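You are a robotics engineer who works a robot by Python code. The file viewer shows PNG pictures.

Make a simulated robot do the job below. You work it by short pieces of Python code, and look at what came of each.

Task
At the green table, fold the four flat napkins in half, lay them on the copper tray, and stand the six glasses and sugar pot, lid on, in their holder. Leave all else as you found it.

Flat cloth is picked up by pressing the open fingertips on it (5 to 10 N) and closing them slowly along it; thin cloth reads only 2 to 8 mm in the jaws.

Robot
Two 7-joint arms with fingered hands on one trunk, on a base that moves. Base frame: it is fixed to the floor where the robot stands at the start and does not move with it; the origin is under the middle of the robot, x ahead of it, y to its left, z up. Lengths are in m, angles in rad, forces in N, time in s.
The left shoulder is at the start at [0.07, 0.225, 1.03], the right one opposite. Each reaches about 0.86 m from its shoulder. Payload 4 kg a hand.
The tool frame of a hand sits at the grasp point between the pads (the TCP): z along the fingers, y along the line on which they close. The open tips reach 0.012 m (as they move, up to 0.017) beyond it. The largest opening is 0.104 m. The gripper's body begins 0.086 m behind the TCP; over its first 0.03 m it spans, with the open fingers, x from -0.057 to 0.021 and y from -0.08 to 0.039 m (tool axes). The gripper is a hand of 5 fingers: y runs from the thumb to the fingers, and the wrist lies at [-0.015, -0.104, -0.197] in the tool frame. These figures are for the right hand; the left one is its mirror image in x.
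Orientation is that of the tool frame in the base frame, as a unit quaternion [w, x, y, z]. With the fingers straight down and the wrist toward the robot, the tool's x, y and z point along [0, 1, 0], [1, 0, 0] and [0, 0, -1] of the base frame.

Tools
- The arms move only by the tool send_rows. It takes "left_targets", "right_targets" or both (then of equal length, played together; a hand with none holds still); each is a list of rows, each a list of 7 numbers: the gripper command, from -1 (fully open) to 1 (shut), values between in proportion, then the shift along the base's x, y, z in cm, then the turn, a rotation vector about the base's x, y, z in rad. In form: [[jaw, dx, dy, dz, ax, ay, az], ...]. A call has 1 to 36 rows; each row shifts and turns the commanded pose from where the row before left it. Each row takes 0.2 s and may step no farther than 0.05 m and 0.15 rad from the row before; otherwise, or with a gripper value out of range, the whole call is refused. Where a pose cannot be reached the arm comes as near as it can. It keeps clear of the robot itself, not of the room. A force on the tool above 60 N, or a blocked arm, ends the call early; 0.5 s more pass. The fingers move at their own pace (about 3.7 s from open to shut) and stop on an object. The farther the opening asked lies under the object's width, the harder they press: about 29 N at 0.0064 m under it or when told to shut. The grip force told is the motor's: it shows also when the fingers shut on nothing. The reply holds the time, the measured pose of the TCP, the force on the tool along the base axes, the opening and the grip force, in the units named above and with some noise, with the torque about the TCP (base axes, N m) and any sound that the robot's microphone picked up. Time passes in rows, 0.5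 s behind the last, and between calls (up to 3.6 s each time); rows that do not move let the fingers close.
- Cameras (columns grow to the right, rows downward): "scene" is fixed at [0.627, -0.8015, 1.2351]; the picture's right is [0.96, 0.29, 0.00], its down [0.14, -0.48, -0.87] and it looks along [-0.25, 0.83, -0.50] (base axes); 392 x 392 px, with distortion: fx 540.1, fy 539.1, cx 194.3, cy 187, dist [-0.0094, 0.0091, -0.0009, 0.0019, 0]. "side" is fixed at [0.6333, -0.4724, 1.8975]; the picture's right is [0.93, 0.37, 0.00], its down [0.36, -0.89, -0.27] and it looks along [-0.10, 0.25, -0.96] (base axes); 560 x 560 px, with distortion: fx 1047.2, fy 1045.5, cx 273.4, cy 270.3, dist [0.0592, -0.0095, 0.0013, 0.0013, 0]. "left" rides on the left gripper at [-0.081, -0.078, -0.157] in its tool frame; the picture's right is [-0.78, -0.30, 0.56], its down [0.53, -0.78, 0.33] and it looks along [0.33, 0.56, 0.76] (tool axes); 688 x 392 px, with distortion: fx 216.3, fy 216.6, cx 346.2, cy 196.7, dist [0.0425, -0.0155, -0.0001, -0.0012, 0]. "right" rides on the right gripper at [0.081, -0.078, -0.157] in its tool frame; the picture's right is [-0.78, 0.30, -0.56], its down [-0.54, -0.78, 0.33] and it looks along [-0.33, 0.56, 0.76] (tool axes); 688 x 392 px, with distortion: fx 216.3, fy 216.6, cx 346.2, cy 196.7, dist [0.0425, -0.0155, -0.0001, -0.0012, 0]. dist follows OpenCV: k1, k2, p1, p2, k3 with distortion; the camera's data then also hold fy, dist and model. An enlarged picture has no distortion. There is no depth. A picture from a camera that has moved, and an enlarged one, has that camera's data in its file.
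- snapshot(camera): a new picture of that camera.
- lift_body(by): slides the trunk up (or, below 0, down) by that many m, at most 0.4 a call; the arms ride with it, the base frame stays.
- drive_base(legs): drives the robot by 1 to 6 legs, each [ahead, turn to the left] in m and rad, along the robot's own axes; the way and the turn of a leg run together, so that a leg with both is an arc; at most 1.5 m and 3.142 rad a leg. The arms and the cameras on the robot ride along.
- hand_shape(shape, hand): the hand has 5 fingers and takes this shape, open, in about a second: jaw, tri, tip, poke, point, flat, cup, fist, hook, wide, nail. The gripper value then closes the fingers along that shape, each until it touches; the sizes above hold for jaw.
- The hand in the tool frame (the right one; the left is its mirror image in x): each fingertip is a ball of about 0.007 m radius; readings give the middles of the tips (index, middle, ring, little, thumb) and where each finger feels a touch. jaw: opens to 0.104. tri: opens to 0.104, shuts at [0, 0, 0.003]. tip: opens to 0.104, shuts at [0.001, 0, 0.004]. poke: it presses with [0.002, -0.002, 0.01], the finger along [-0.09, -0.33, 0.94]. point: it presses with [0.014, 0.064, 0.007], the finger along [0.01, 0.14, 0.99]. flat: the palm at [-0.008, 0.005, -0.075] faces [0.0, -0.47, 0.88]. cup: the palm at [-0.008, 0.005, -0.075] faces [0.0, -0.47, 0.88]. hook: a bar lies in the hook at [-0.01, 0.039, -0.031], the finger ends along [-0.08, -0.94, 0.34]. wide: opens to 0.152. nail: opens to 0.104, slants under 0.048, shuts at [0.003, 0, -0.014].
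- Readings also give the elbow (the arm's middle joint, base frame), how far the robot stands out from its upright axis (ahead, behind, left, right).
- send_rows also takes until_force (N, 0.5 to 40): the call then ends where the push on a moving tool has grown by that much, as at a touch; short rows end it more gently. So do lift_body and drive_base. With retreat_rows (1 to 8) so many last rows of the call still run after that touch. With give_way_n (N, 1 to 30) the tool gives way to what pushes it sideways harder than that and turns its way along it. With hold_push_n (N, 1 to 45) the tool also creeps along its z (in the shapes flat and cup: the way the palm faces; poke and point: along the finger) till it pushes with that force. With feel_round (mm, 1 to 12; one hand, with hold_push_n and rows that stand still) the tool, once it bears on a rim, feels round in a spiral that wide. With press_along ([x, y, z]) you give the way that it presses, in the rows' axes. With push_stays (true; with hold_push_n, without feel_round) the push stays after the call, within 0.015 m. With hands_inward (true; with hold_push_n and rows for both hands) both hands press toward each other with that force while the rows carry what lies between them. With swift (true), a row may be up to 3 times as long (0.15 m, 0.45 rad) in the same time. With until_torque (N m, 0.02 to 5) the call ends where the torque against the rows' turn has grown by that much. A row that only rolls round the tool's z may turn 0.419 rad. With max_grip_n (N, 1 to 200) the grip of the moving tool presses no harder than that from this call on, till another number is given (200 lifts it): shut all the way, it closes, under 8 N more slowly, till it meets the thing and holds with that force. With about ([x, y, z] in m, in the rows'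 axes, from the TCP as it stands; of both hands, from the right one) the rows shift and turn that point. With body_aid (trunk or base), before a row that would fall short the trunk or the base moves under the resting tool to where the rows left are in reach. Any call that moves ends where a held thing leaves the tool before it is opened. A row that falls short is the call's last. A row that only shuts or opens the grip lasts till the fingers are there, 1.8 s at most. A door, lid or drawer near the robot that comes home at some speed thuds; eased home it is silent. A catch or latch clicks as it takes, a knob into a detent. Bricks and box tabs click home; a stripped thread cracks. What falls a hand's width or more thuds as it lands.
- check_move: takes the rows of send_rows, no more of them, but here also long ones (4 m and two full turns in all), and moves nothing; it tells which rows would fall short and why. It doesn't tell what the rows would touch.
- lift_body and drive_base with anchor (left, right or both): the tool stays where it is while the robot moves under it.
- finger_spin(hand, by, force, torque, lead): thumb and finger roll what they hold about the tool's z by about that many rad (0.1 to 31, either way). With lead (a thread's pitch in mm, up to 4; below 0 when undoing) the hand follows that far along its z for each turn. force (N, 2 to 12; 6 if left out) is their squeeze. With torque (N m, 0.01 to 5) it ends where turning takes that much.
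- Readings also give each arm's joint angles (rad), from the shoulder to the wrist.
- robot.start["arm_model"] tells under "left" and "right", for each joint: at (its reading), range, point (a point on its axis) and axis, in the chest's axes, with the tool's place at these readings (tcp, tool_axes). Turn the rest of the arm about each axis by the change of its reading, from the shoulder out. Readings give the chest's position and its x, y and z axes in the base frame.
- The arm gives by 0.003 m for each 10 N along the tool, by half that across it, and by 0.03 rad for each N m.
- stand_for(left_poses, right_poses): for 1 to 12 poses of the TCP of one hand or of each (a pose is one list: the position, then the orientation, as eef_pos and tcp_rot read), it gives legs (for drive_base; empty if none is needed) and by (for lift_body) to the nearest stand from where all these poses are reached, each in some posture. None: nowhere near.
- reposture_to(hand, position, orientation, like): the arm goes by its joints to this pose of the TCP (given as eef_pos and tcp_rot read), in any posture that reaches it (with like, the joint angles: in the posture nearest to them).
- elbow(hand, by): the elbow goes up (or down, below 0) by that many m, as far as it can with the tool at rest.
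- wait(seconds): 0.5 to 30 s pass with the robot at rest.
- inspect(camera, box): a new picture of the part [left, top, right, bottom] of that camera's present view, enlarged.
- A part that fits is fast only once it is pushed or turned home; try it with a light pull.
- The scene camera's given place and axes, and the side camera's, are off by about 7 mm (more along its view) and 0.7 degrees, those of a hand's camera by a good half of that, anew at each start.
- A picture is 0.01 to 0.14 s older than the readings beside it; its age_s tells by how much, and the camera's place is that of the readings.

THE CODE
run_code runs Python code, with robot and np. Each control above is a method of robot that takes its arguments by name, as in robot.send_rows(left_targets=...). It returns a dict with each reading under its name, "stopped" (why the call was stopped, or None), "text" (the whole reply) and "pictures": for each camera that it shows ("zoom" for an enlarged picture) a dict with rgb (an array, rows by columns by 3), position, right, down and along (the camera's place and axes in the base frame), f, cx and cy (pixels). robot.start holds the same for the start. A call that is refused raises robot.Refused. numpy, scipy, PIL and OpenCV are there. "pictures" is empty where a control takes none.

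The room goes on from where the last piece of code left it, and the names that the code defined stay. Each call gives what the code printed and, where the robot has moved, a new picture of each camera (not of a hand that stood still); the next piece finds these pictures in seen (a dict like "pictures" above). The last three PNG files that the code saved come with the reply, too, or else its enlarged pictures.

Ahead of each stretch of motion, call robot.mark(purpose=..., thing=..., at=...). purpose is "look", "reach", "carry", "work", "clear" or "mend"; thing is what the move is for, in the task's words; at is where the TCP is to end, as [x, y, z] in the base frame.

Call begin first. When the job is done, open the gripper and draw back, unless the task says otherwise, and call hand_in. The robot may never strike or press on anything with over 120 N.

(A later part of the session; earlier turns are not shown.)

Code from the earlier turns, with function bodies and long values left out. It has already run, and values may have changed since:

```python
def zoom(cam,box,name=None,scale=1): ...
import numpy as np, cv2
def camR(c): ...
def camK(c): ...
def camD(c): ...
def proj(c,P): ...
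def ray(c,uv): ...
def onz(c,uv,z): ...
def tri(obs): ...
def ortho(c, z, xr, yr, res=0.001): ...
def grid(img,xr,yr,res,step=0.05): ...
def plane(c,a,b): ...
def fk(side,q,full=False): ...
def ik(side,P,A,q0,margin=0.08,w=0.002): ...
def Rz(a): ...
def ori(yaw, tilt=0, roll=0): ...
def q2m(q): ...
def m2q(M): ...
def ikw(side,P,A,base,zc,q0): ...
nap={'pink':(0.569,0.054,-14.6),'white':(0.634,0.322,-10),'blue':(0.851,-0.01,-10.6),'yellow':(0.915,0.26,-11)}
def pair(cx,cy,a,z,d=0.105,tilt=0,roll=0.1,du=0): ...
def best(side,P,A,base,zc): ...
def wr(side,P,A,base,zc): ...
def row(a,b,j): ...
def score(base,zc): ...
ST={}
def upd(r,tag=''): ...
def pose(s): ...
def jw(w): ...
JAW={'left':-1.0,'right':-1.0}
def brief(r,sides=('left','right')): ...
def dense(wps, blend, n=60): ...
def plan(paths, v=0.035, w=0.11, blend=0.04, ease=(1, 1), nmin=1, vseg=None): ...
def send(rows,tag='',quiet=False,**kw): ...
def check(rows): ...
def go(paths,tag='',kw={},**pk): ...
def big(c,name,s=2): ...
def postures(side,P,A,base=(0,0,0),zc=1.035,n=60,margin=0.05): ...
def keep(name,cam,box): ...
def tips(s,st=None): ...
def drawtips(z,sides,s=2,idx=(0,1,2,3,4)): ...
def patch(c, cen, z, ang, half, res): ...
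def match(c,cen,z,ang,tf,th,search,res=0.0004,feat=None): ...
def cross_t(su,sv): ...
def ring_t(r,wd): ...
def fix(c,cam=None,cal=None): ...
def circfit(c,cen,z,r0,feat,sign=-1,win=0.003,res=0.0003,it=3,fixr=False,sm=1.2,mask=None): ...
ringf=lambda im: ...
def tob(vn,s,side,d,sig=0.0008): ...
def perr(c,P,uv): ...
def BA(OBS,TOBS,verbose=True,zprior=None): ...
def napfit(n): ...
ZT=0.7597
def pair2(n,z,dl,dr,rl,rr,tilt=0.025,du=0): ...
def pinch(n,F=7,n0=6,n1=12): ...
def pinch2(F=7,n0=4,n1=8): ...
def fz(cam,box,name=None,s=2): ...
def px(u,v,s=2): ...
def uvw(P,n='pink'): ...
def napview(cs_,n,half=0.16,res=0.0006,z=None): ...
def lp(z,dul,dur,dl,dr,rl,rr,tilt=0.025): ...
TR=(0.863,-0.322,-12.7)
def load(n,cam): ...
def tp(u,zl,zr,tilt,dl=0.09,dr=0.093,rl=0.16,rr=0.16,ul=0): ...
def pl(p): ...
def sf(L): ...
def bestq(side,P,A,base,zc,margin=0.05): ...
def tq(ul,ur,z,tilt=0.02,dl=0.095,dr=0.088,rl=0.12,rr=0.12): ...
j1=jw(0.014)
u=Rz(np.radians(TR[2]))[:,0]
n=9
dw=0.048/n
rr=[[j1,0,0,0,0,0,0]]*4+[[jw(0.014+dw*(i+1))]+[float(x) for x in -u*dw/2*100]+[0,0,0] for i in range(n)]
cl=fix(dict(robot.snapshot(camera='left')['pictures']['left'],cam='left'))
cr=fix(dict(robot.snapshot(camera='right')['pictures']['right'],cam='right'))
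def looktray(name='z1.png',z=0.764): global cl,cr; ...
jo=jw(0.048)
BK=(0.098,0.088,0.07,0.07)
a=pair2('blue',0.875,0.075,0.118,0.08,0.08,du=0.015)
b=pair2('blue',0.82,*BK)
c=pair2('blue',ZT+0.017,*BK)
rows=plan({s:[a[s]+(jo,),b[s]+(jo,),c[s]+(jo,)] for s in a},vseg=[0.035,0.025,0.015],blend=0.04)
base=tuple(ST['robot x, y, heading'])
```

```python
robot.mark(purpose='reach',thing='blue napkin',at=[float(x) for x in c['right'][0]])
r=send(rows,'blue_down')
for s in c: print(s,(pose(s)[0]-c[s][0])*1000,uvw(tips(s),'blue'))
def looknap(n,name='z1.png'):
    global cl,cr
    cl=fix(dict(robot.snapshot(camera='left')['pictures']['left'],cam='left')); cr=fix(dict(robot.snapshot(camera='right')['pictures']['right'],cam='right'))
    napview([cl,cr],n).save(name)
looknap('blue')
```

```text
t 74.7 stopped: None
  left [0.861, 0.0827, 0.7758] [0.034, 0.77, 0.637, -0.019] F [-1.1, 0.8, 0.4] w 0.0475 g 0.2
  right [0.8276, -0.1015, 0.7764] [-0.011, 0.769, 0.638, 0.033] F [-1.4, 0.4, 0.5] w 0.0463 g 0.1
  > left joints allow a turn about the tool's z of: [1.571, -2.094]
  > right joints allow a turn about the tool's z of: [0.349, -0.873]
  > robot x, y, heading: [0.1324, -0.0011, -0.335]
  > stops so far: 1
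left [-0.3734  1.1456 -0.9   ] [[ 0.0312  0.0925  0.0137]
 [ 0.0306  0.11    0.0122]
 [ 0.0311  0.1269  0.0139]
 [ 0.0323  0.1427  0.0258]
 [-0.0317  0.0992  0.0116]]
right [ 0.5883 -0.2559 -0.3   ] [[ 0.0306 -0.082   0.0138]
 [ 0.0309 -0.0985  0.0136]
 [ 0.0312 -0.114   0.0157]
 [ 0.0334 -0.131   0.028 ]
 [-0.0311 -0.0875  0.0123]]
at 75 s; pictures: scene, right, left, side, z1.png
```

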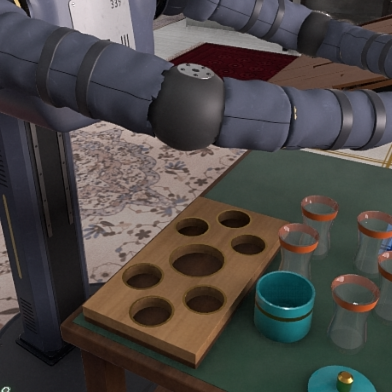

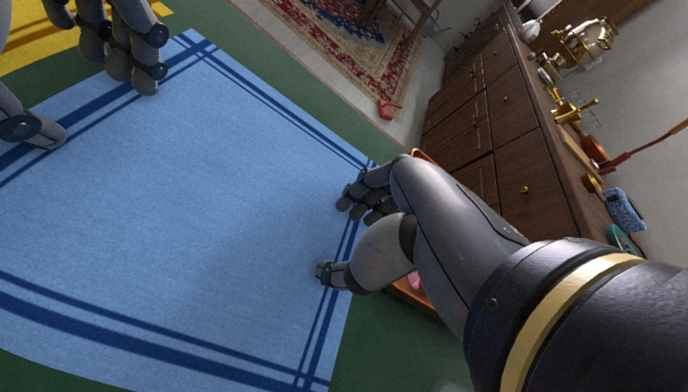

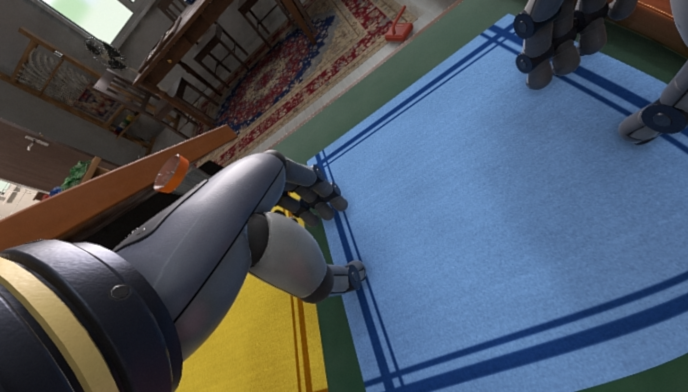

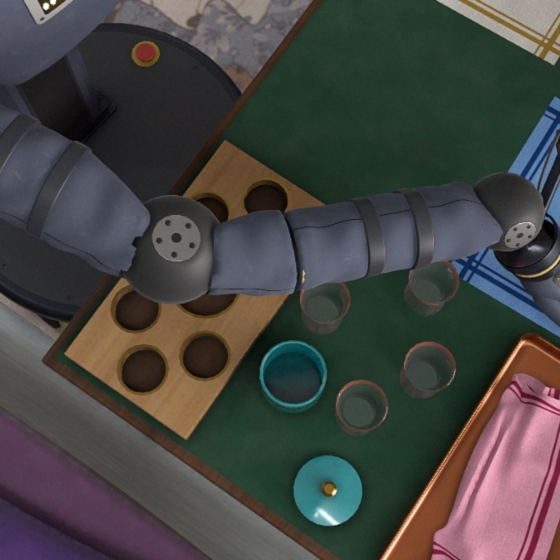

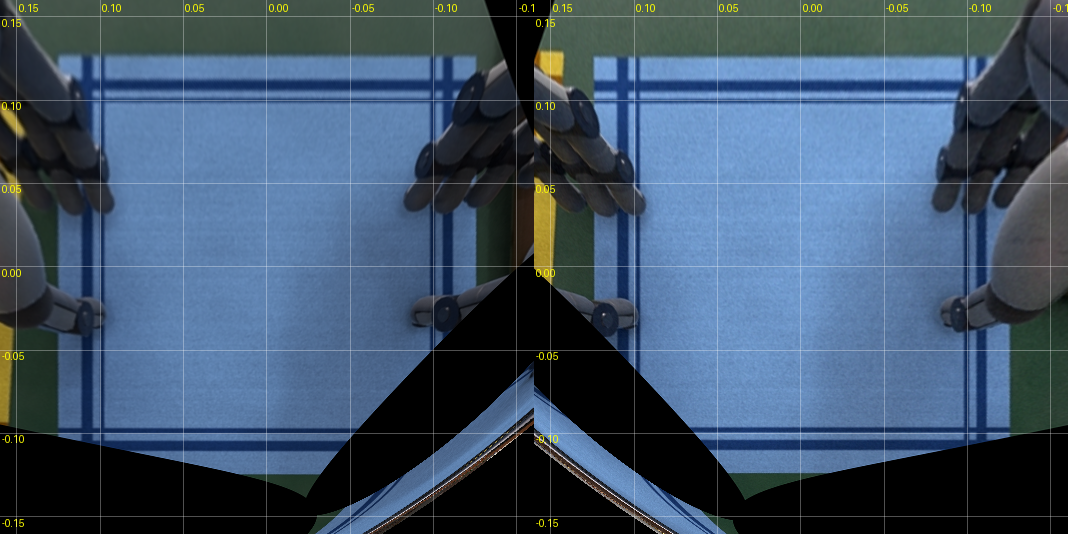

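```python
def pinch(n,F=5.5):
    robot.mark(purpose='work',thing=n+' napkin',at=[float(x) for x in pose('right')[0]-[0,0,0.004]])
    rows={s+'_targets':[[float(j),0,0,0,0,0,0] for j in [JAW[s]]*6+[1.0]*3] for s in('left','right')}
    r=send(rows,'pinch_'+n,hold_push_n=F)
    for s in('left','right'): print(s,ST[s+'_fingertips'])
    looknap(n); zoom('right',[0,30,400,330],'z2.png',2)
    return r
r=pinch('blue')
```

```text
t 79.0 stopped: stopped in row 7 (left hand): the held thing left the tool; the commanded pose is now the measured one
  left [0.8605, 0.0806, 0.771] [0.034, 0.77, 0.637, -0.018] F [0.6, -0.8, 1.5] w 0.0 g 28.5
  right [0.8262, -0.1004, 0.7726] [-0.011, 0.769, 0.639, 0.033] F [-1.7, -1.0, 3.1] w 0.0 g 0.1
  > left_mean force: [-1.4, 0.96, 4.0]
  > right_mean force: [-0.84, 0.08, 4.35]
  > left joints allow a turn about the tool's z of: [1.571, -1.92]
  > right joints allow a turn about the tool's z of: [0.349, -0.873]
  > robot x, y, heading: [0.1324, -0.0011, -0.336]
  > stops so far: 1
  > stopped in row 7 (left hand): the held thing left the tool; the commanded pose is now the measured one
left [[-0.0057, 0.0006, 0.0041], [0.0099, -0.0025, 0.0013], [0.027, -0.0009, -0.0002], [0.0428, 0.0013, -0.0116], [-0.0004, -0.0032, 0.0003]]
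right [[0.007, 0.0016, 0.0036], [-0.011, -0.0025, 0.0047], [-0.0268, 0.0006, -0.0003], [-0.0422, 0.0023, -0.0119], [0.0, -0.0095, 0.0029]]
at 79 s; pictures: scene, right, left, side, z1.png, z2.png
```

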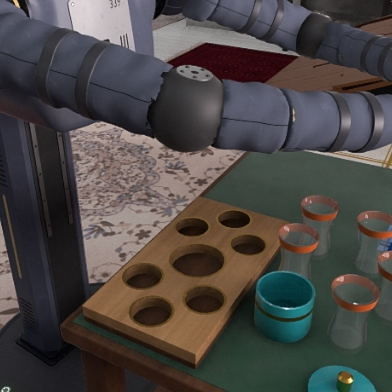

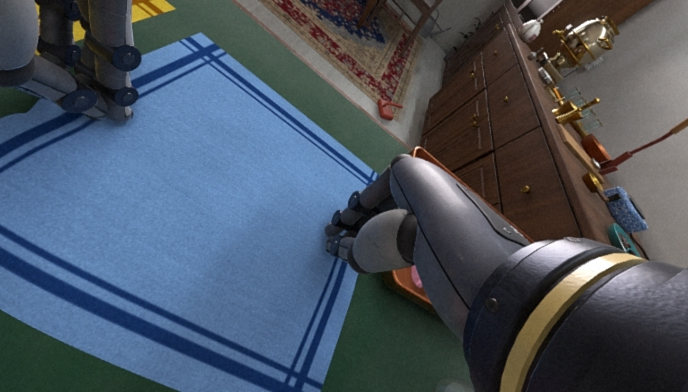

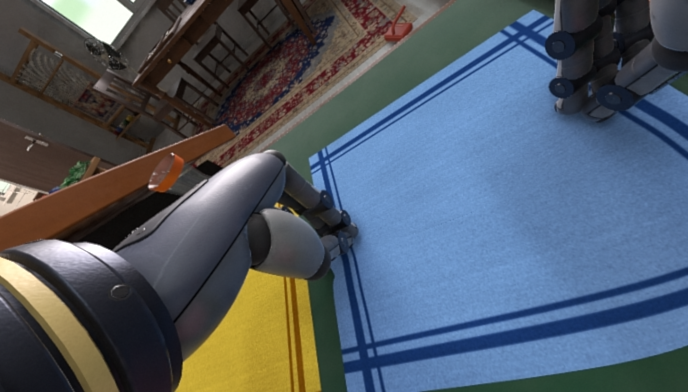

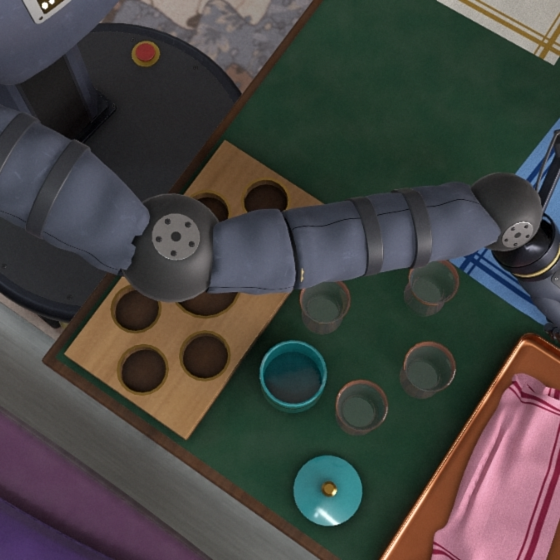

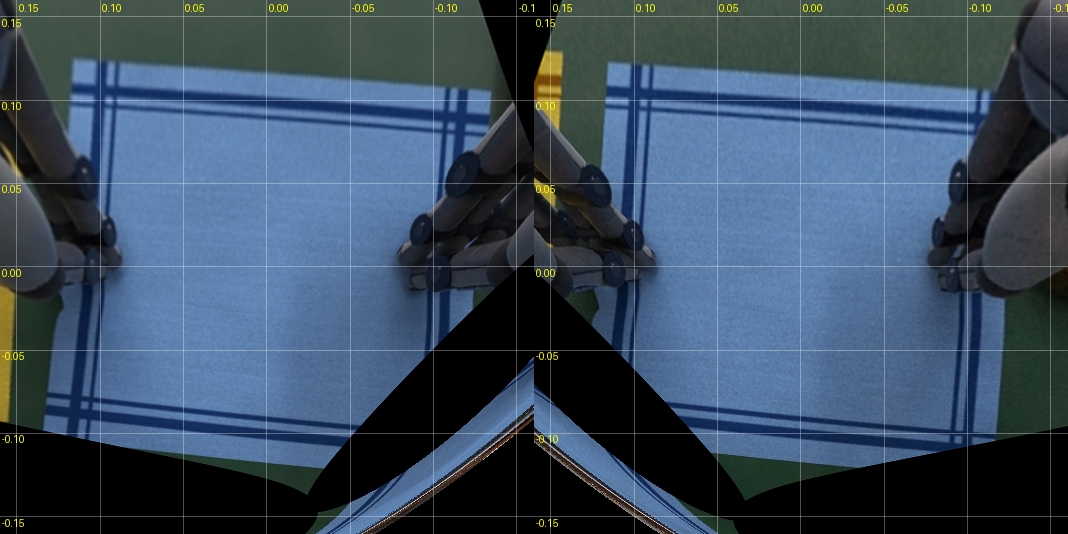

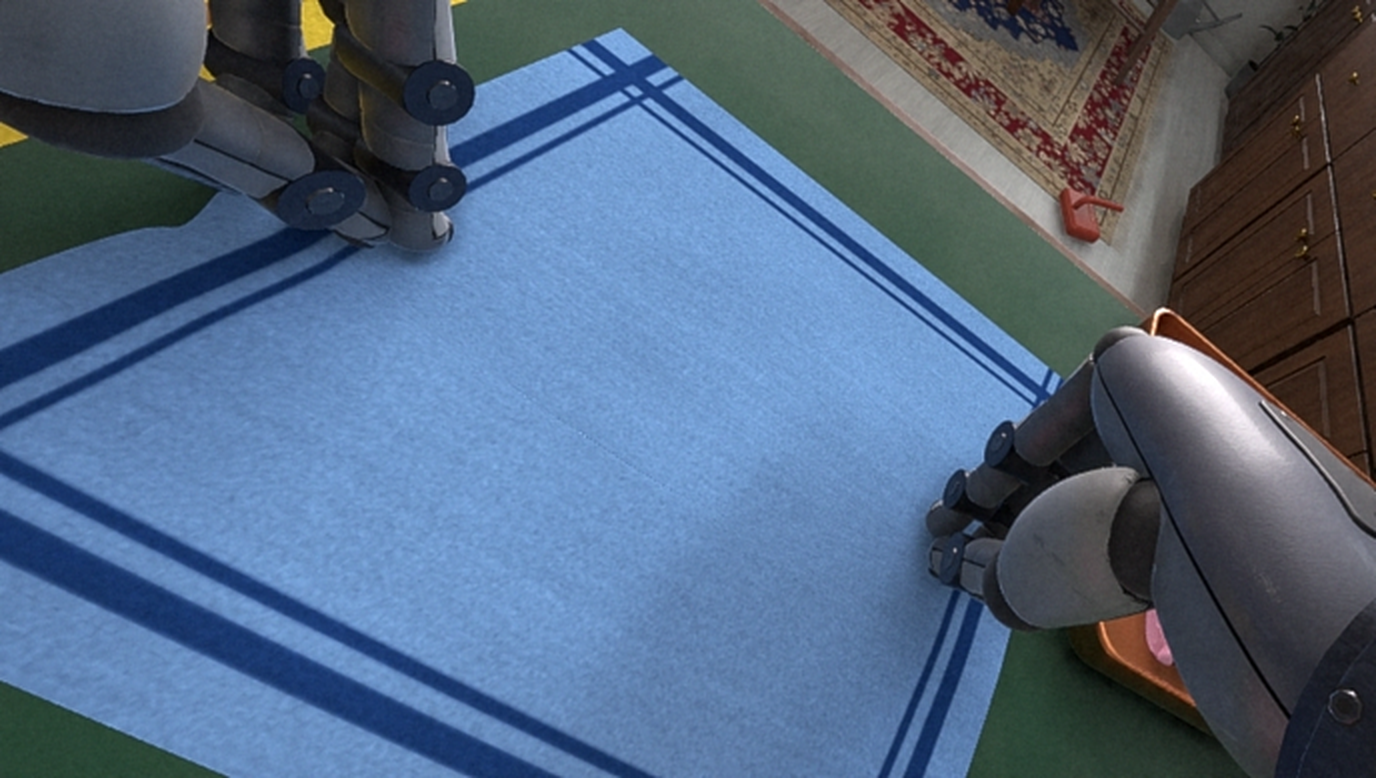

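```python
nap['blue']=(nap['blue'][0],nap['blue'][1],-15.4)
jo=jw(0.07); BK=(0.095,0.086,0.07,0.07)
robot.mark(purpose='mend',thing='blue napkin',at=[float(x) for x in pair2('blue',ZT+0.012,*BK)['right'][0]])
a={s:(pose(s)[0]+[0,0,0.012],pose(s)[1]) for s in('left','right')}; b=pair2('blue',ZT+0.026,*BK,tilt=0.02); c=pair2('blue',ZT+0.016,*BK,tilt=0.02)
JAW['left']=JAW['right']=1.0
rows=plan({s:[a[s]+(jo,),b[s]+(jo,),c[s]+(jo,)] for s in a},vseg=[0.006,0.001,0.003],w=0.02,blend=0.002,ease=(0,1))
for s in rows:
    for x in rows[s][1:]: x[0]=jo
    rows[s][0][0]=jw(0.005)
print(len(rows['left_targets']),check(rows))
r=send(rows,'blue_again')
for s in c: print(s,(pose(s)[0]-c[s][0])*1000,uvw(tips(s),'blue'))
looknap('blue')
```

```text
15 True
t 82.6 stopped: None
  left [0.8692, 0.077, 0.7745] [0.03, 0.795, 0.606, -0.025] F [-0.6, -0.3, -1.0] w 0.0701 g 0.1
  right [0.8217, -0.0978, 0.7724] [-0.013, 0.796, 0.604, 0.034] F [-0.6, 0.0, 1.2] w 0.0694 g 0.1
  > left joints allow a turn about the tool's z of: [1.396, -1.92]
  > right joints allow a turn about the tool's z of: [0.349, -1.047]
  > robot x, y, heading: [0.1324, -0.0011, -0.335]
  > stops so far: 1
left [ 0.7033  0.1697 -1.2   ] [[ 0.042   0.0882  0.012 ]
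 [ 0.043   0.1058  0.0105]
 [ 0.0431  0.1222  0.0137]
 [ 0.0445  0.1397  0.0253]
 [-0.042   0.0954  0.0106]]
right [ 1.269 -0.129 -3.3  ] [[ 0.0437 -0.0793  0.0099]
 [ 0.0432 -0.0975  0.0088]
 [ 0.0429 -0.1126  0.0108]
 [ 0.0452 -0.1294  0.024 ]
 [-0.041  -0.0854  0.0087]]
at 83 s; pictures: scene, right, left, side, z1.png
```

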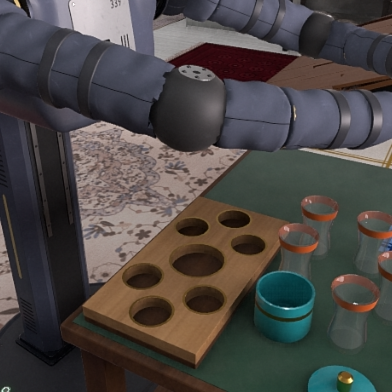

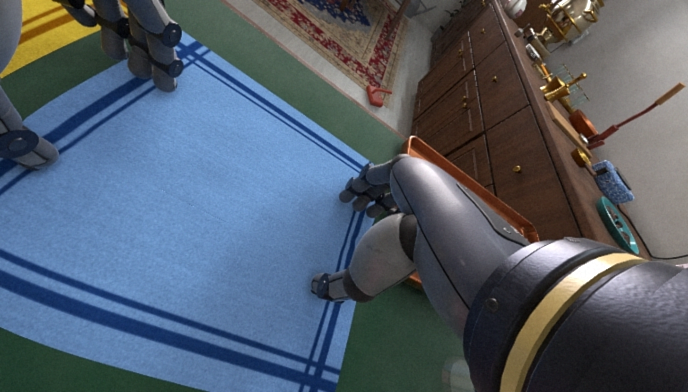

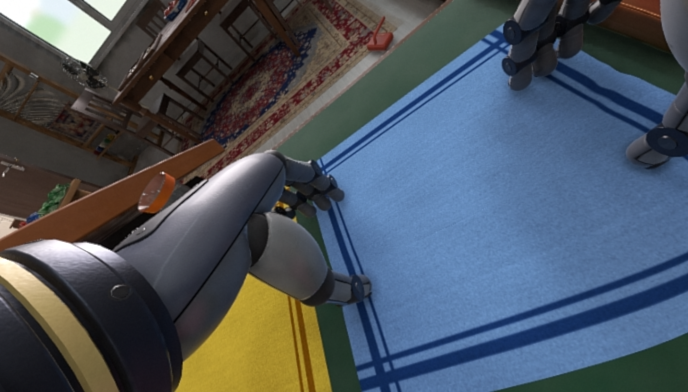

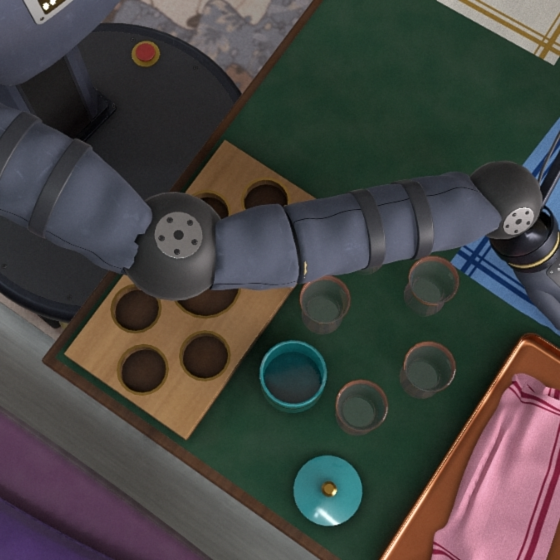

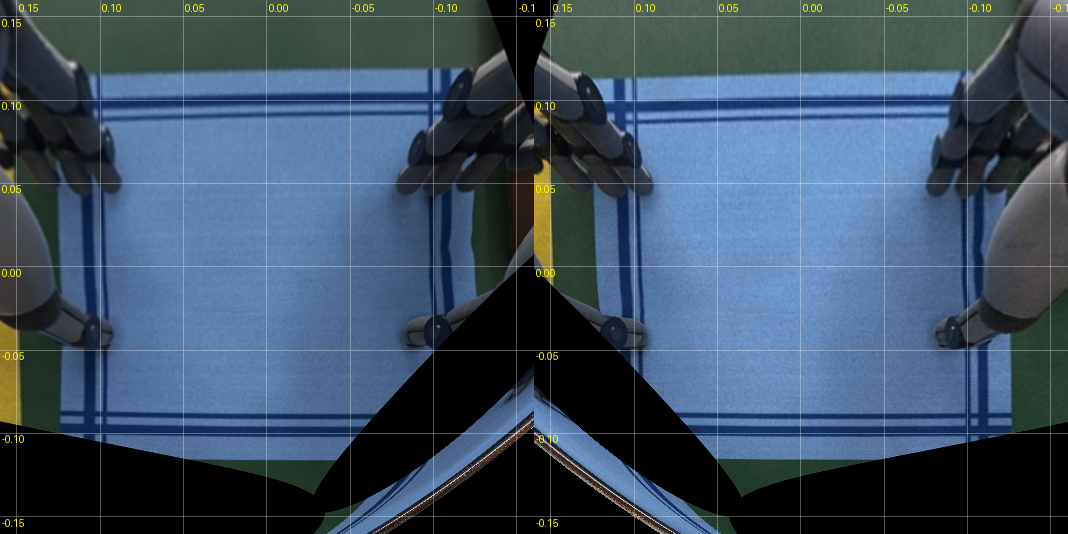

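```python
def squeeze(w_end,F=9,n0=6,step=0.004,tag='squeeze',sides=('left','right')):
    ws={s:ST[s+'_gripper_width'] for s in sides}; n=max(1,int(np.ceil((max(ws.values())-w_end)/step)))
    rows={}
    for s in sides:
        j0=JAW[s] if abs(JAW[s]-jw(ws[s]))<0.05 else jw(ws[s])
        js=[j0]*n0+list(np.linspace(j0,max(j0,jw(w_end)),n+1)[1:])+([1.0]*2 if w_end<=0 else [])
        rows[s+'_targets']=[[float(j),0,0,0,0,0,0] for j in js]
    return send(rows,tag,hold_push_n=F)
print(ST['time_s'],ST['left_gripper_width'],ST['right_gripper_width'],JAW)
robot.mark(purpose='work',thing='blue napkin',at=[float(x) for x in pose('right')[0]-[0,0,0.002]])
r=squeeze(0.04)
for s in('left','right'): print(s,ST[s+'_fingertips'])
looknap('blue'); zoom('right',[0,30,400,330],'z2.png',2);
```

```text
82.6 0.0701 0.0694 {'left': -0.34615384615384626, 'right': -0.34615384615384626}
t 85.0 stopped: stopped in row 8 (right hand): the held thing left the tool; the commanded pose is now the measured one
  left [0.8692, 0.0748, 0.7722] [0.029, 0.795, 0.605, -0.026] F [0.2, -2.4, 2.4] w 0.042 g 5.4
  right [0.8228, -0.0981, 0.7724] [-0.013, 0.796, 0.605, 0.035] F [0.2, -0.2, 4.6] w 0.0607 g 0.0
  > left_mean force: [-0.96, 0.38, 7.13]
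  > right_mean force: [-0.02, -0.15, 7.33]
  > left joints allow a turn about the tool's z of: [1.396, -1.92]
  > right joints allow a turn about the tool's z of: [0.349, -1.047]
  > robot x, y, heading: [0.1325, -0.0011, -0.336]
  > stops so far: 1
  > stopped in row 8 (right hand): the held thing left the tool; the commanded pose is now the measured one
left [[-0.0053, 0.0274, 0.0036], [0.011, 0.0299, 0.0028], [0.0272, 0.0264, 0.0001], [0.0416, 0.0277, -0.0119], [-0.0003, -0.0247, 0.0022]]
right [[0.0062, 0.0378, 0.0038], [-0.0111, 0.038, 0.0038], [-0.0269, 0.0386, 0.0002], [-0.0426, 0.0416, -0.0122], [0.0008, -0.0379, 0.0027]]
at 87 s; pictures: scene, left, side, z1.png, z2.png
```

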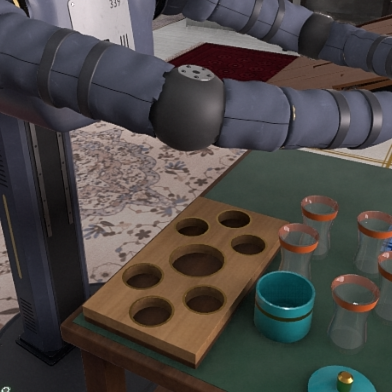

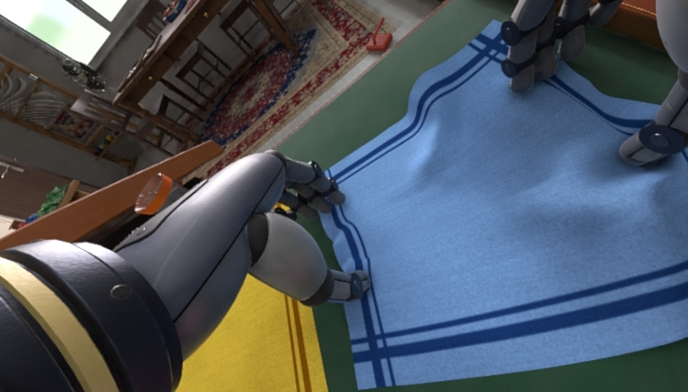

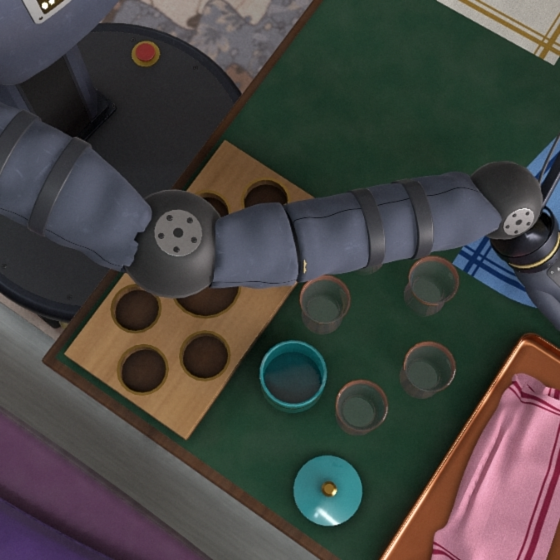

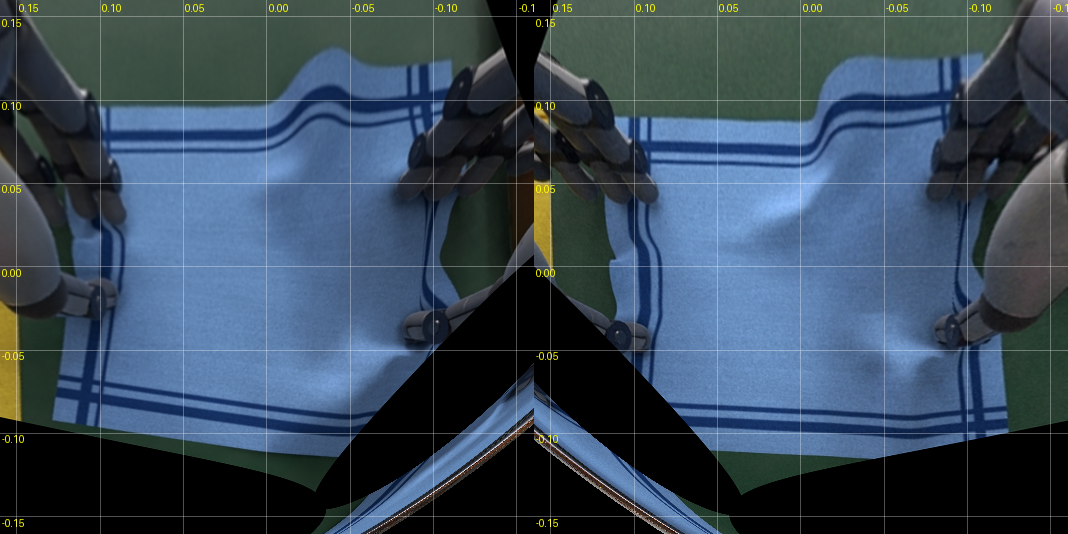

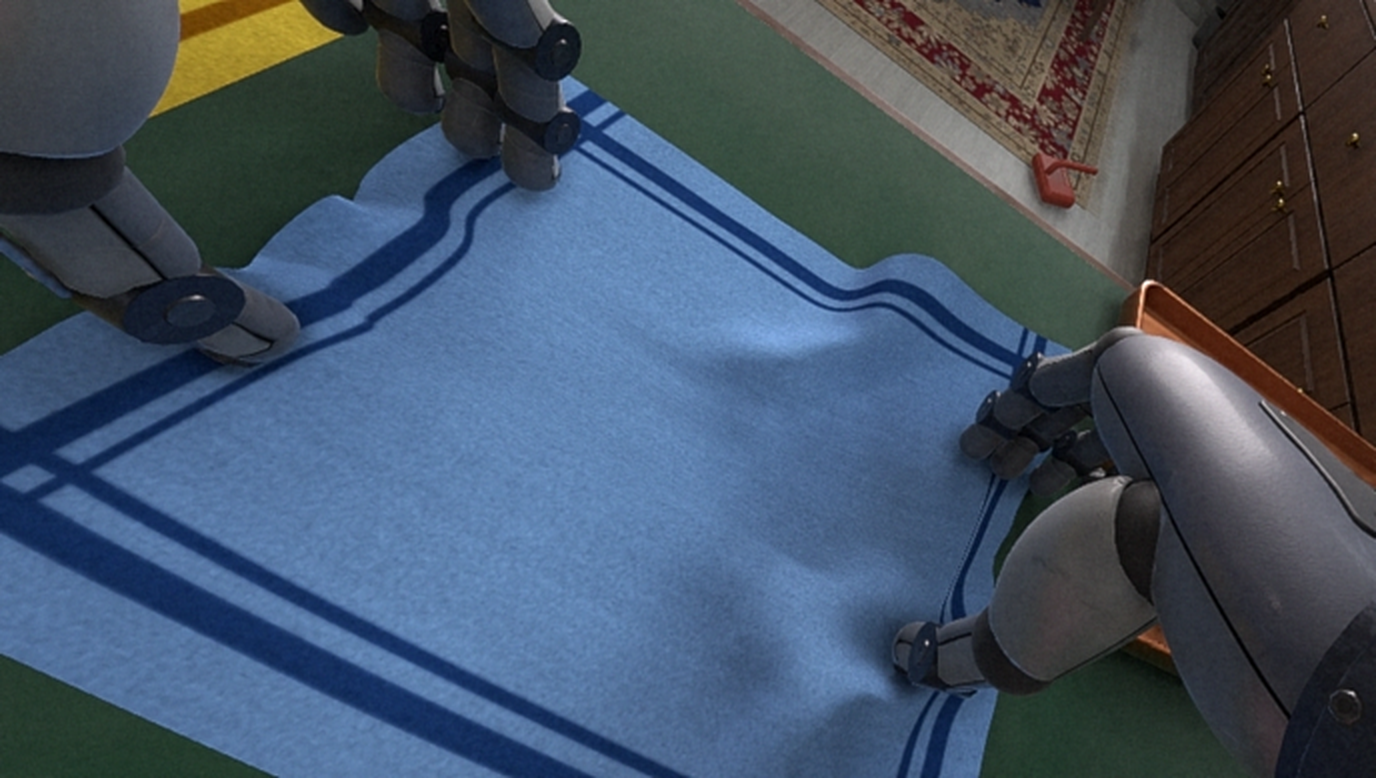

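```python
r=robot.snapshot(camera='left'); print(r['text'][:600])
looknap('blue'); 
a=fz('left',[300,10,688,392],'z2.png',2); b=fz('right',[0,10,400,392],'z3.png',2)
```

```text
taken
at 87 s; pictures: z1.png, z2.png, z3.png
```

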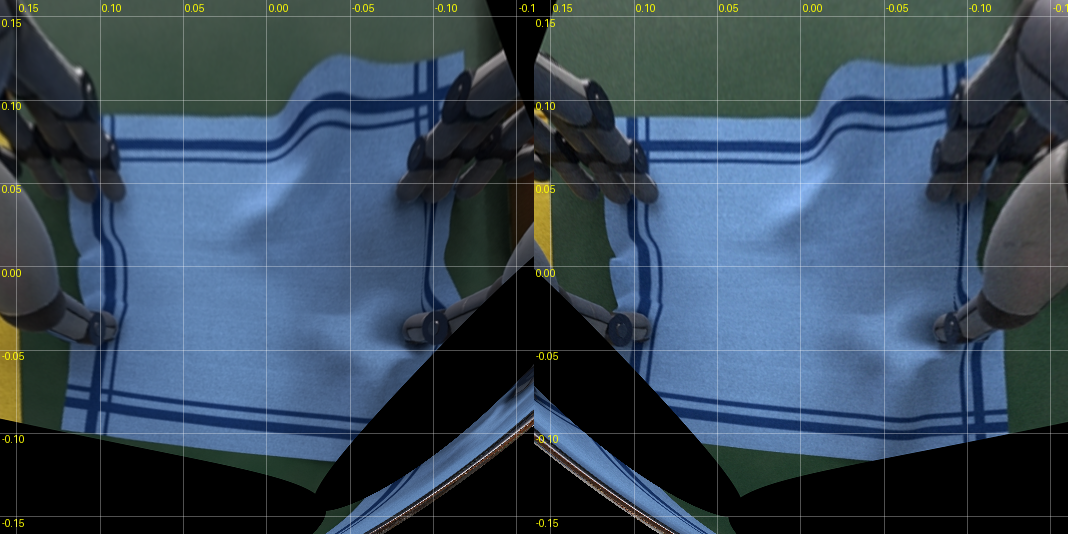

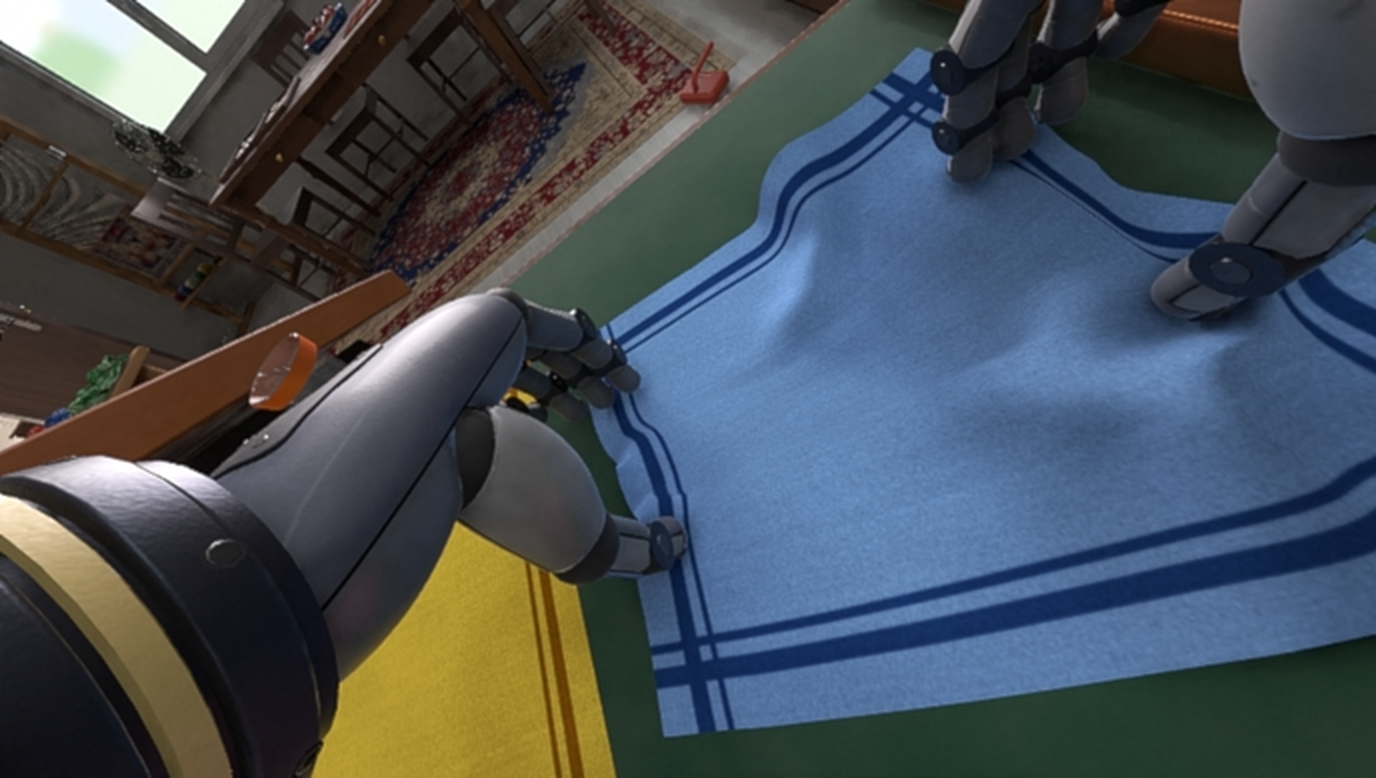

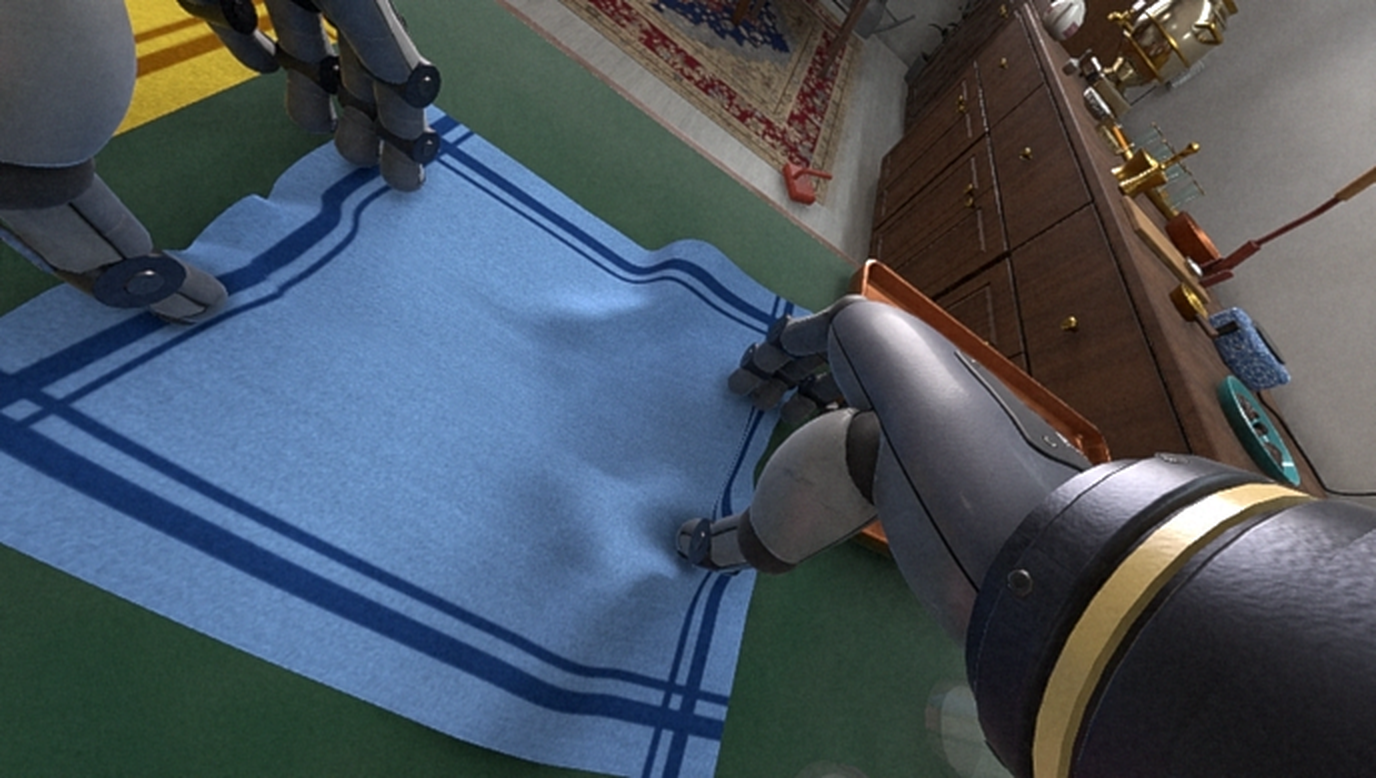

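```python
robot.mark(purpose='mend',thing='blue napkin',at=[float(x) for x in pose('left')[0]])
j6=jw(0.061); JAW['left']=JAW['right']=j6
r=send({'right_targets':[[j6,0,0,0.5,0,0,0],[j6,0,0,0.6,0,0,0]]},'ease')
looknap('blue','z0.png')
js=[j6]*5+list(np.linspace(j6,-1,9)[1:])+[-1]
r=send({'left_targets':[[float(j),0,0,0,0,0,0] for j in js]},'spread',hold_push_n=6)
print(uvw(tips('left'),'blue'))
looknap('blue','z1.png'); b=fz('right',[0,10,400,392],'z3.png',2)
```

```text
t 87.7 stopped: None
  right [0.8218, -0.0981, 0.7806] [-0.013, 0.796, 0.604, 0.034] F [-0.7, -0.4, 0.9] w 0.0607 g 0.1
  > right joints allow a turn about the tool's z of: [0.349, -1.047]
  > robot x, y, heading: [0.1324, -0.0011, -0.335]
  > stops so far: 1
t 92.6 stopped: None
  left [0.8695, 0.0751, 0.7707] [0.032, 0.794, 0.607, -0.022] F [-1.8, -0.7, 6.0] w 0.1037 g 0.1
  > left_mean force: [-0.81, -1.26, 5.31]
  > left_touch: [-, [0.0151, 0.063, 0.0111], -, -, -]
  > right_mean force: [-1.28, -0.15, 1.18]
  > left joints allow a turn about the tool's z of: [1.396, -1.92]
  > robot x, y, heading: [0.1324, -0.0011, -0.335]
  > stops so far: 1
[[ 0.0597  0.0873  0.0099]
 [ 0.0616  0.1039  0.0073]
 [ 0.0622  0.1224  0.0098]
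 [ 0.0589  0.1381  0.0284]
 [-0.0587  0.0937  0.0084]]
at 93 s; pictures: scene, right, left, side, z0.png, z1.png, z3.png
```

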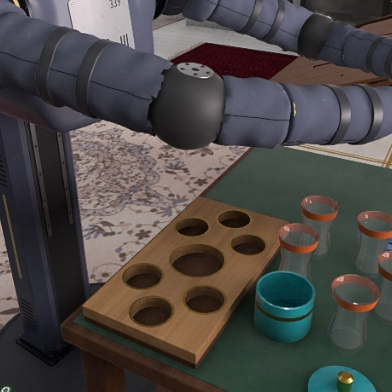

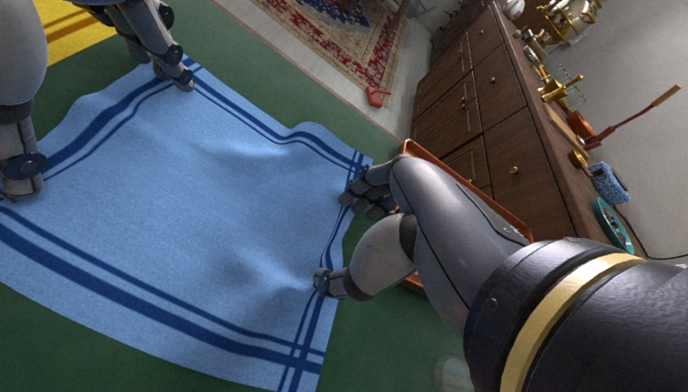

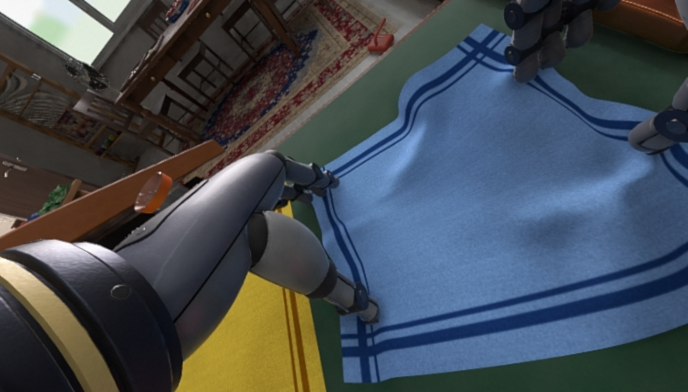

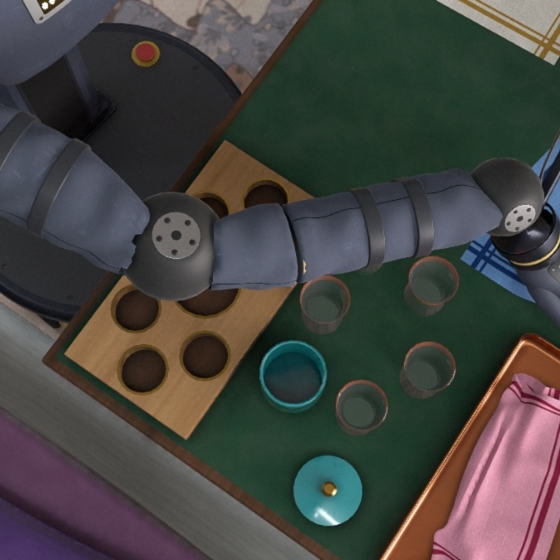

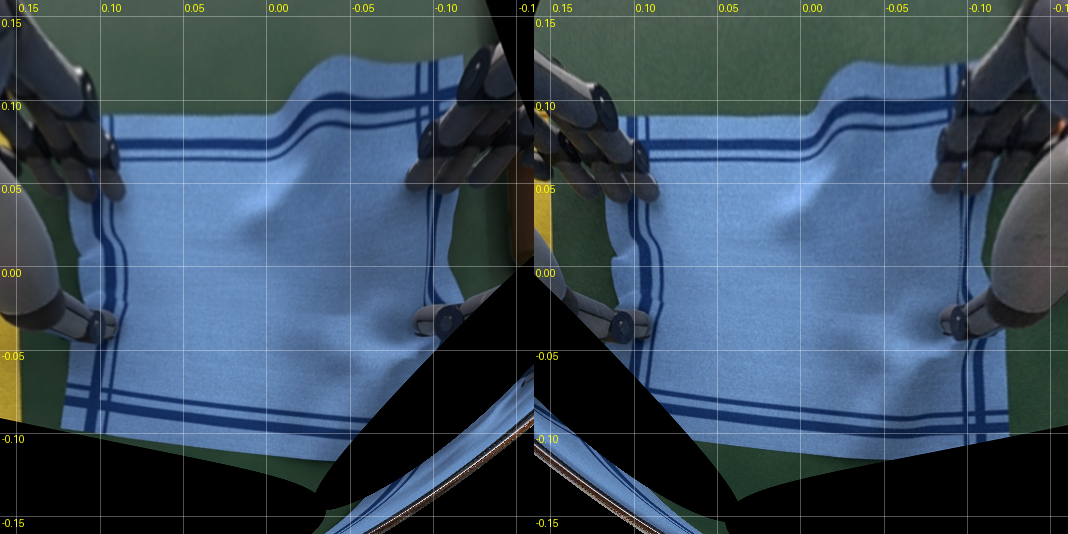

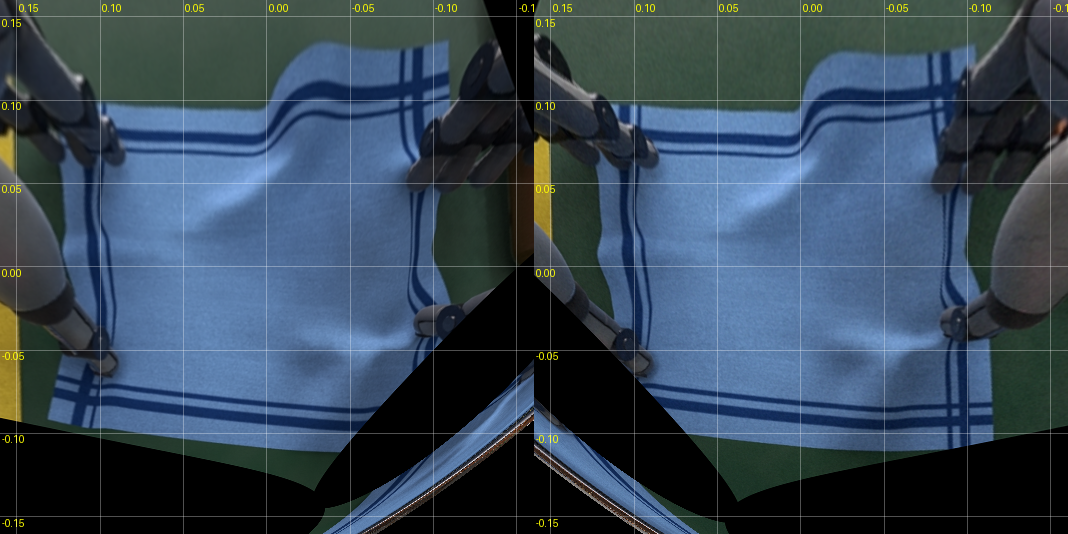

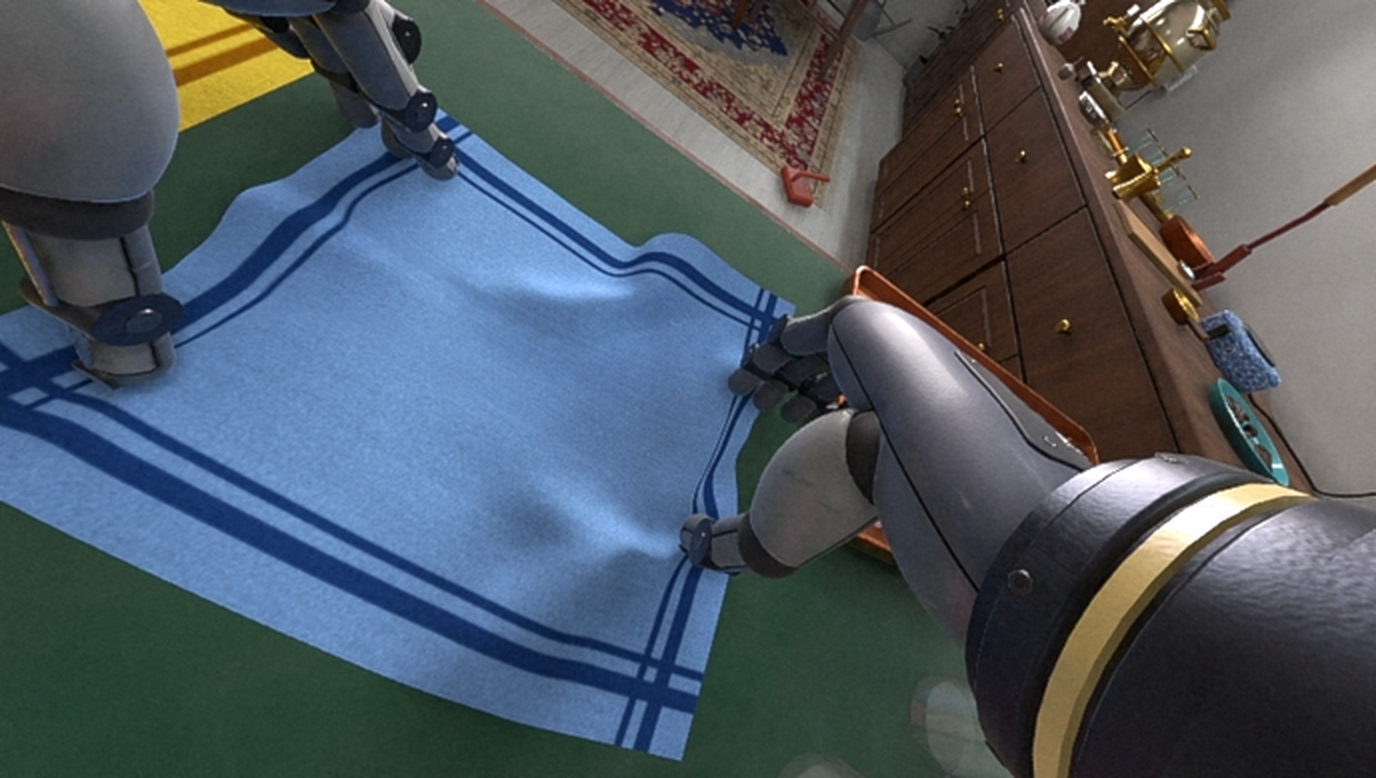

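```python
j6=jw(0.061); j4=jw(0.04)
pr1=pair(*nap['blue'],ZT+0.024,d=0.078,roll=0.06,tilt=0.02,du=0.008)['right']; pr2=pair(*nap['blue'],ZT+0.017,d=0.076,roll=0.05,tilt=0.02,du=0.009)['right']
pl1=(pose('left')[0]+[0,0,0.016],pose('left')[1]); pl2=pair(*nap['blue'],ZT+0.032,d=0.1,roll=0.13,tilt=0.02,du=0.002)['left']
robot.mark(purpose='mend',thing='blue napkin',at=[float(x) for x in pr2[0]])
rows=plan({'left':[pl1+(-1,),pl2+(j4,)],'right':[pr1+(j6,),pr2+(j6,)]},v=0.005,w=0.03,blend=0.004)
print(len(rows['left_targets']),check(rows))
r=send(rows,'blueR')
js=[j6]*6+[jw(0.057)]*3+[jw(0.053)]*3+[jw(0.049)]*3
r=send({'right_targets':[[float(j),0,0,0,0,0,0] for j in js]},'blueR1',hold_push_n=6,max_grip_n=5)
print(uvw(tips('right'),'blue'))
looknap('blue','z1.png'); a=fz('left',[300,10,688,392],'z2.png',2)
```

```text
7 True
t 94.5 stopped: None
  left [0.872, 0.0811, 0.7881] [0.043, 0.796, 0.602, -0.048] F [-0.7, -0.6, -1.1] w 0.0446 g 2.4
  right [0.8329, -0.0903, 0.7758] [-0.007, 0.796, 0.605, 0.027] F [-1.7, -0.6, 1.9] w 0.0607 g 0.0
  > left joints allow a turn about the tool's z of: [1.396, -1.92]
  > right joints allow a turn about the tool's z of: [0.175, -0.873]
  > robot x, y, heading: [0.1324, -0.0011, -0.335]
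  > stops so far: 1
t 97.7 stopped: None
  right [0.8327, -0.0895, 0.7723] [-0.009, 0.795, 0.607, 0.026] F [-1.3, 0.3, 6.2] w 0.0482 g 0.0
  > left_mean force: [-0.43, -0.68, -1.06]
  > right_mean force: [-2.02, 0.01, 4.65]
  > right joints allow a turn about the tool's z of: [0.175, -0.873]
  > robot x, y, heading: [0.1324, -0.0011, -0.335]
  > stops so far: 1
[[ 0.0409 -0.0685  0.0095]
 [ 0.0417 -0.086   0.0086]
 [ 0.0413 -0.1024  0.0113]
 [ 0.0438 -0.1172  0.0235]
 [-0.022  -0.0747  0.0093]]
at 98 s; pictures: scene, right, left, side, z1.png, z2.png
```

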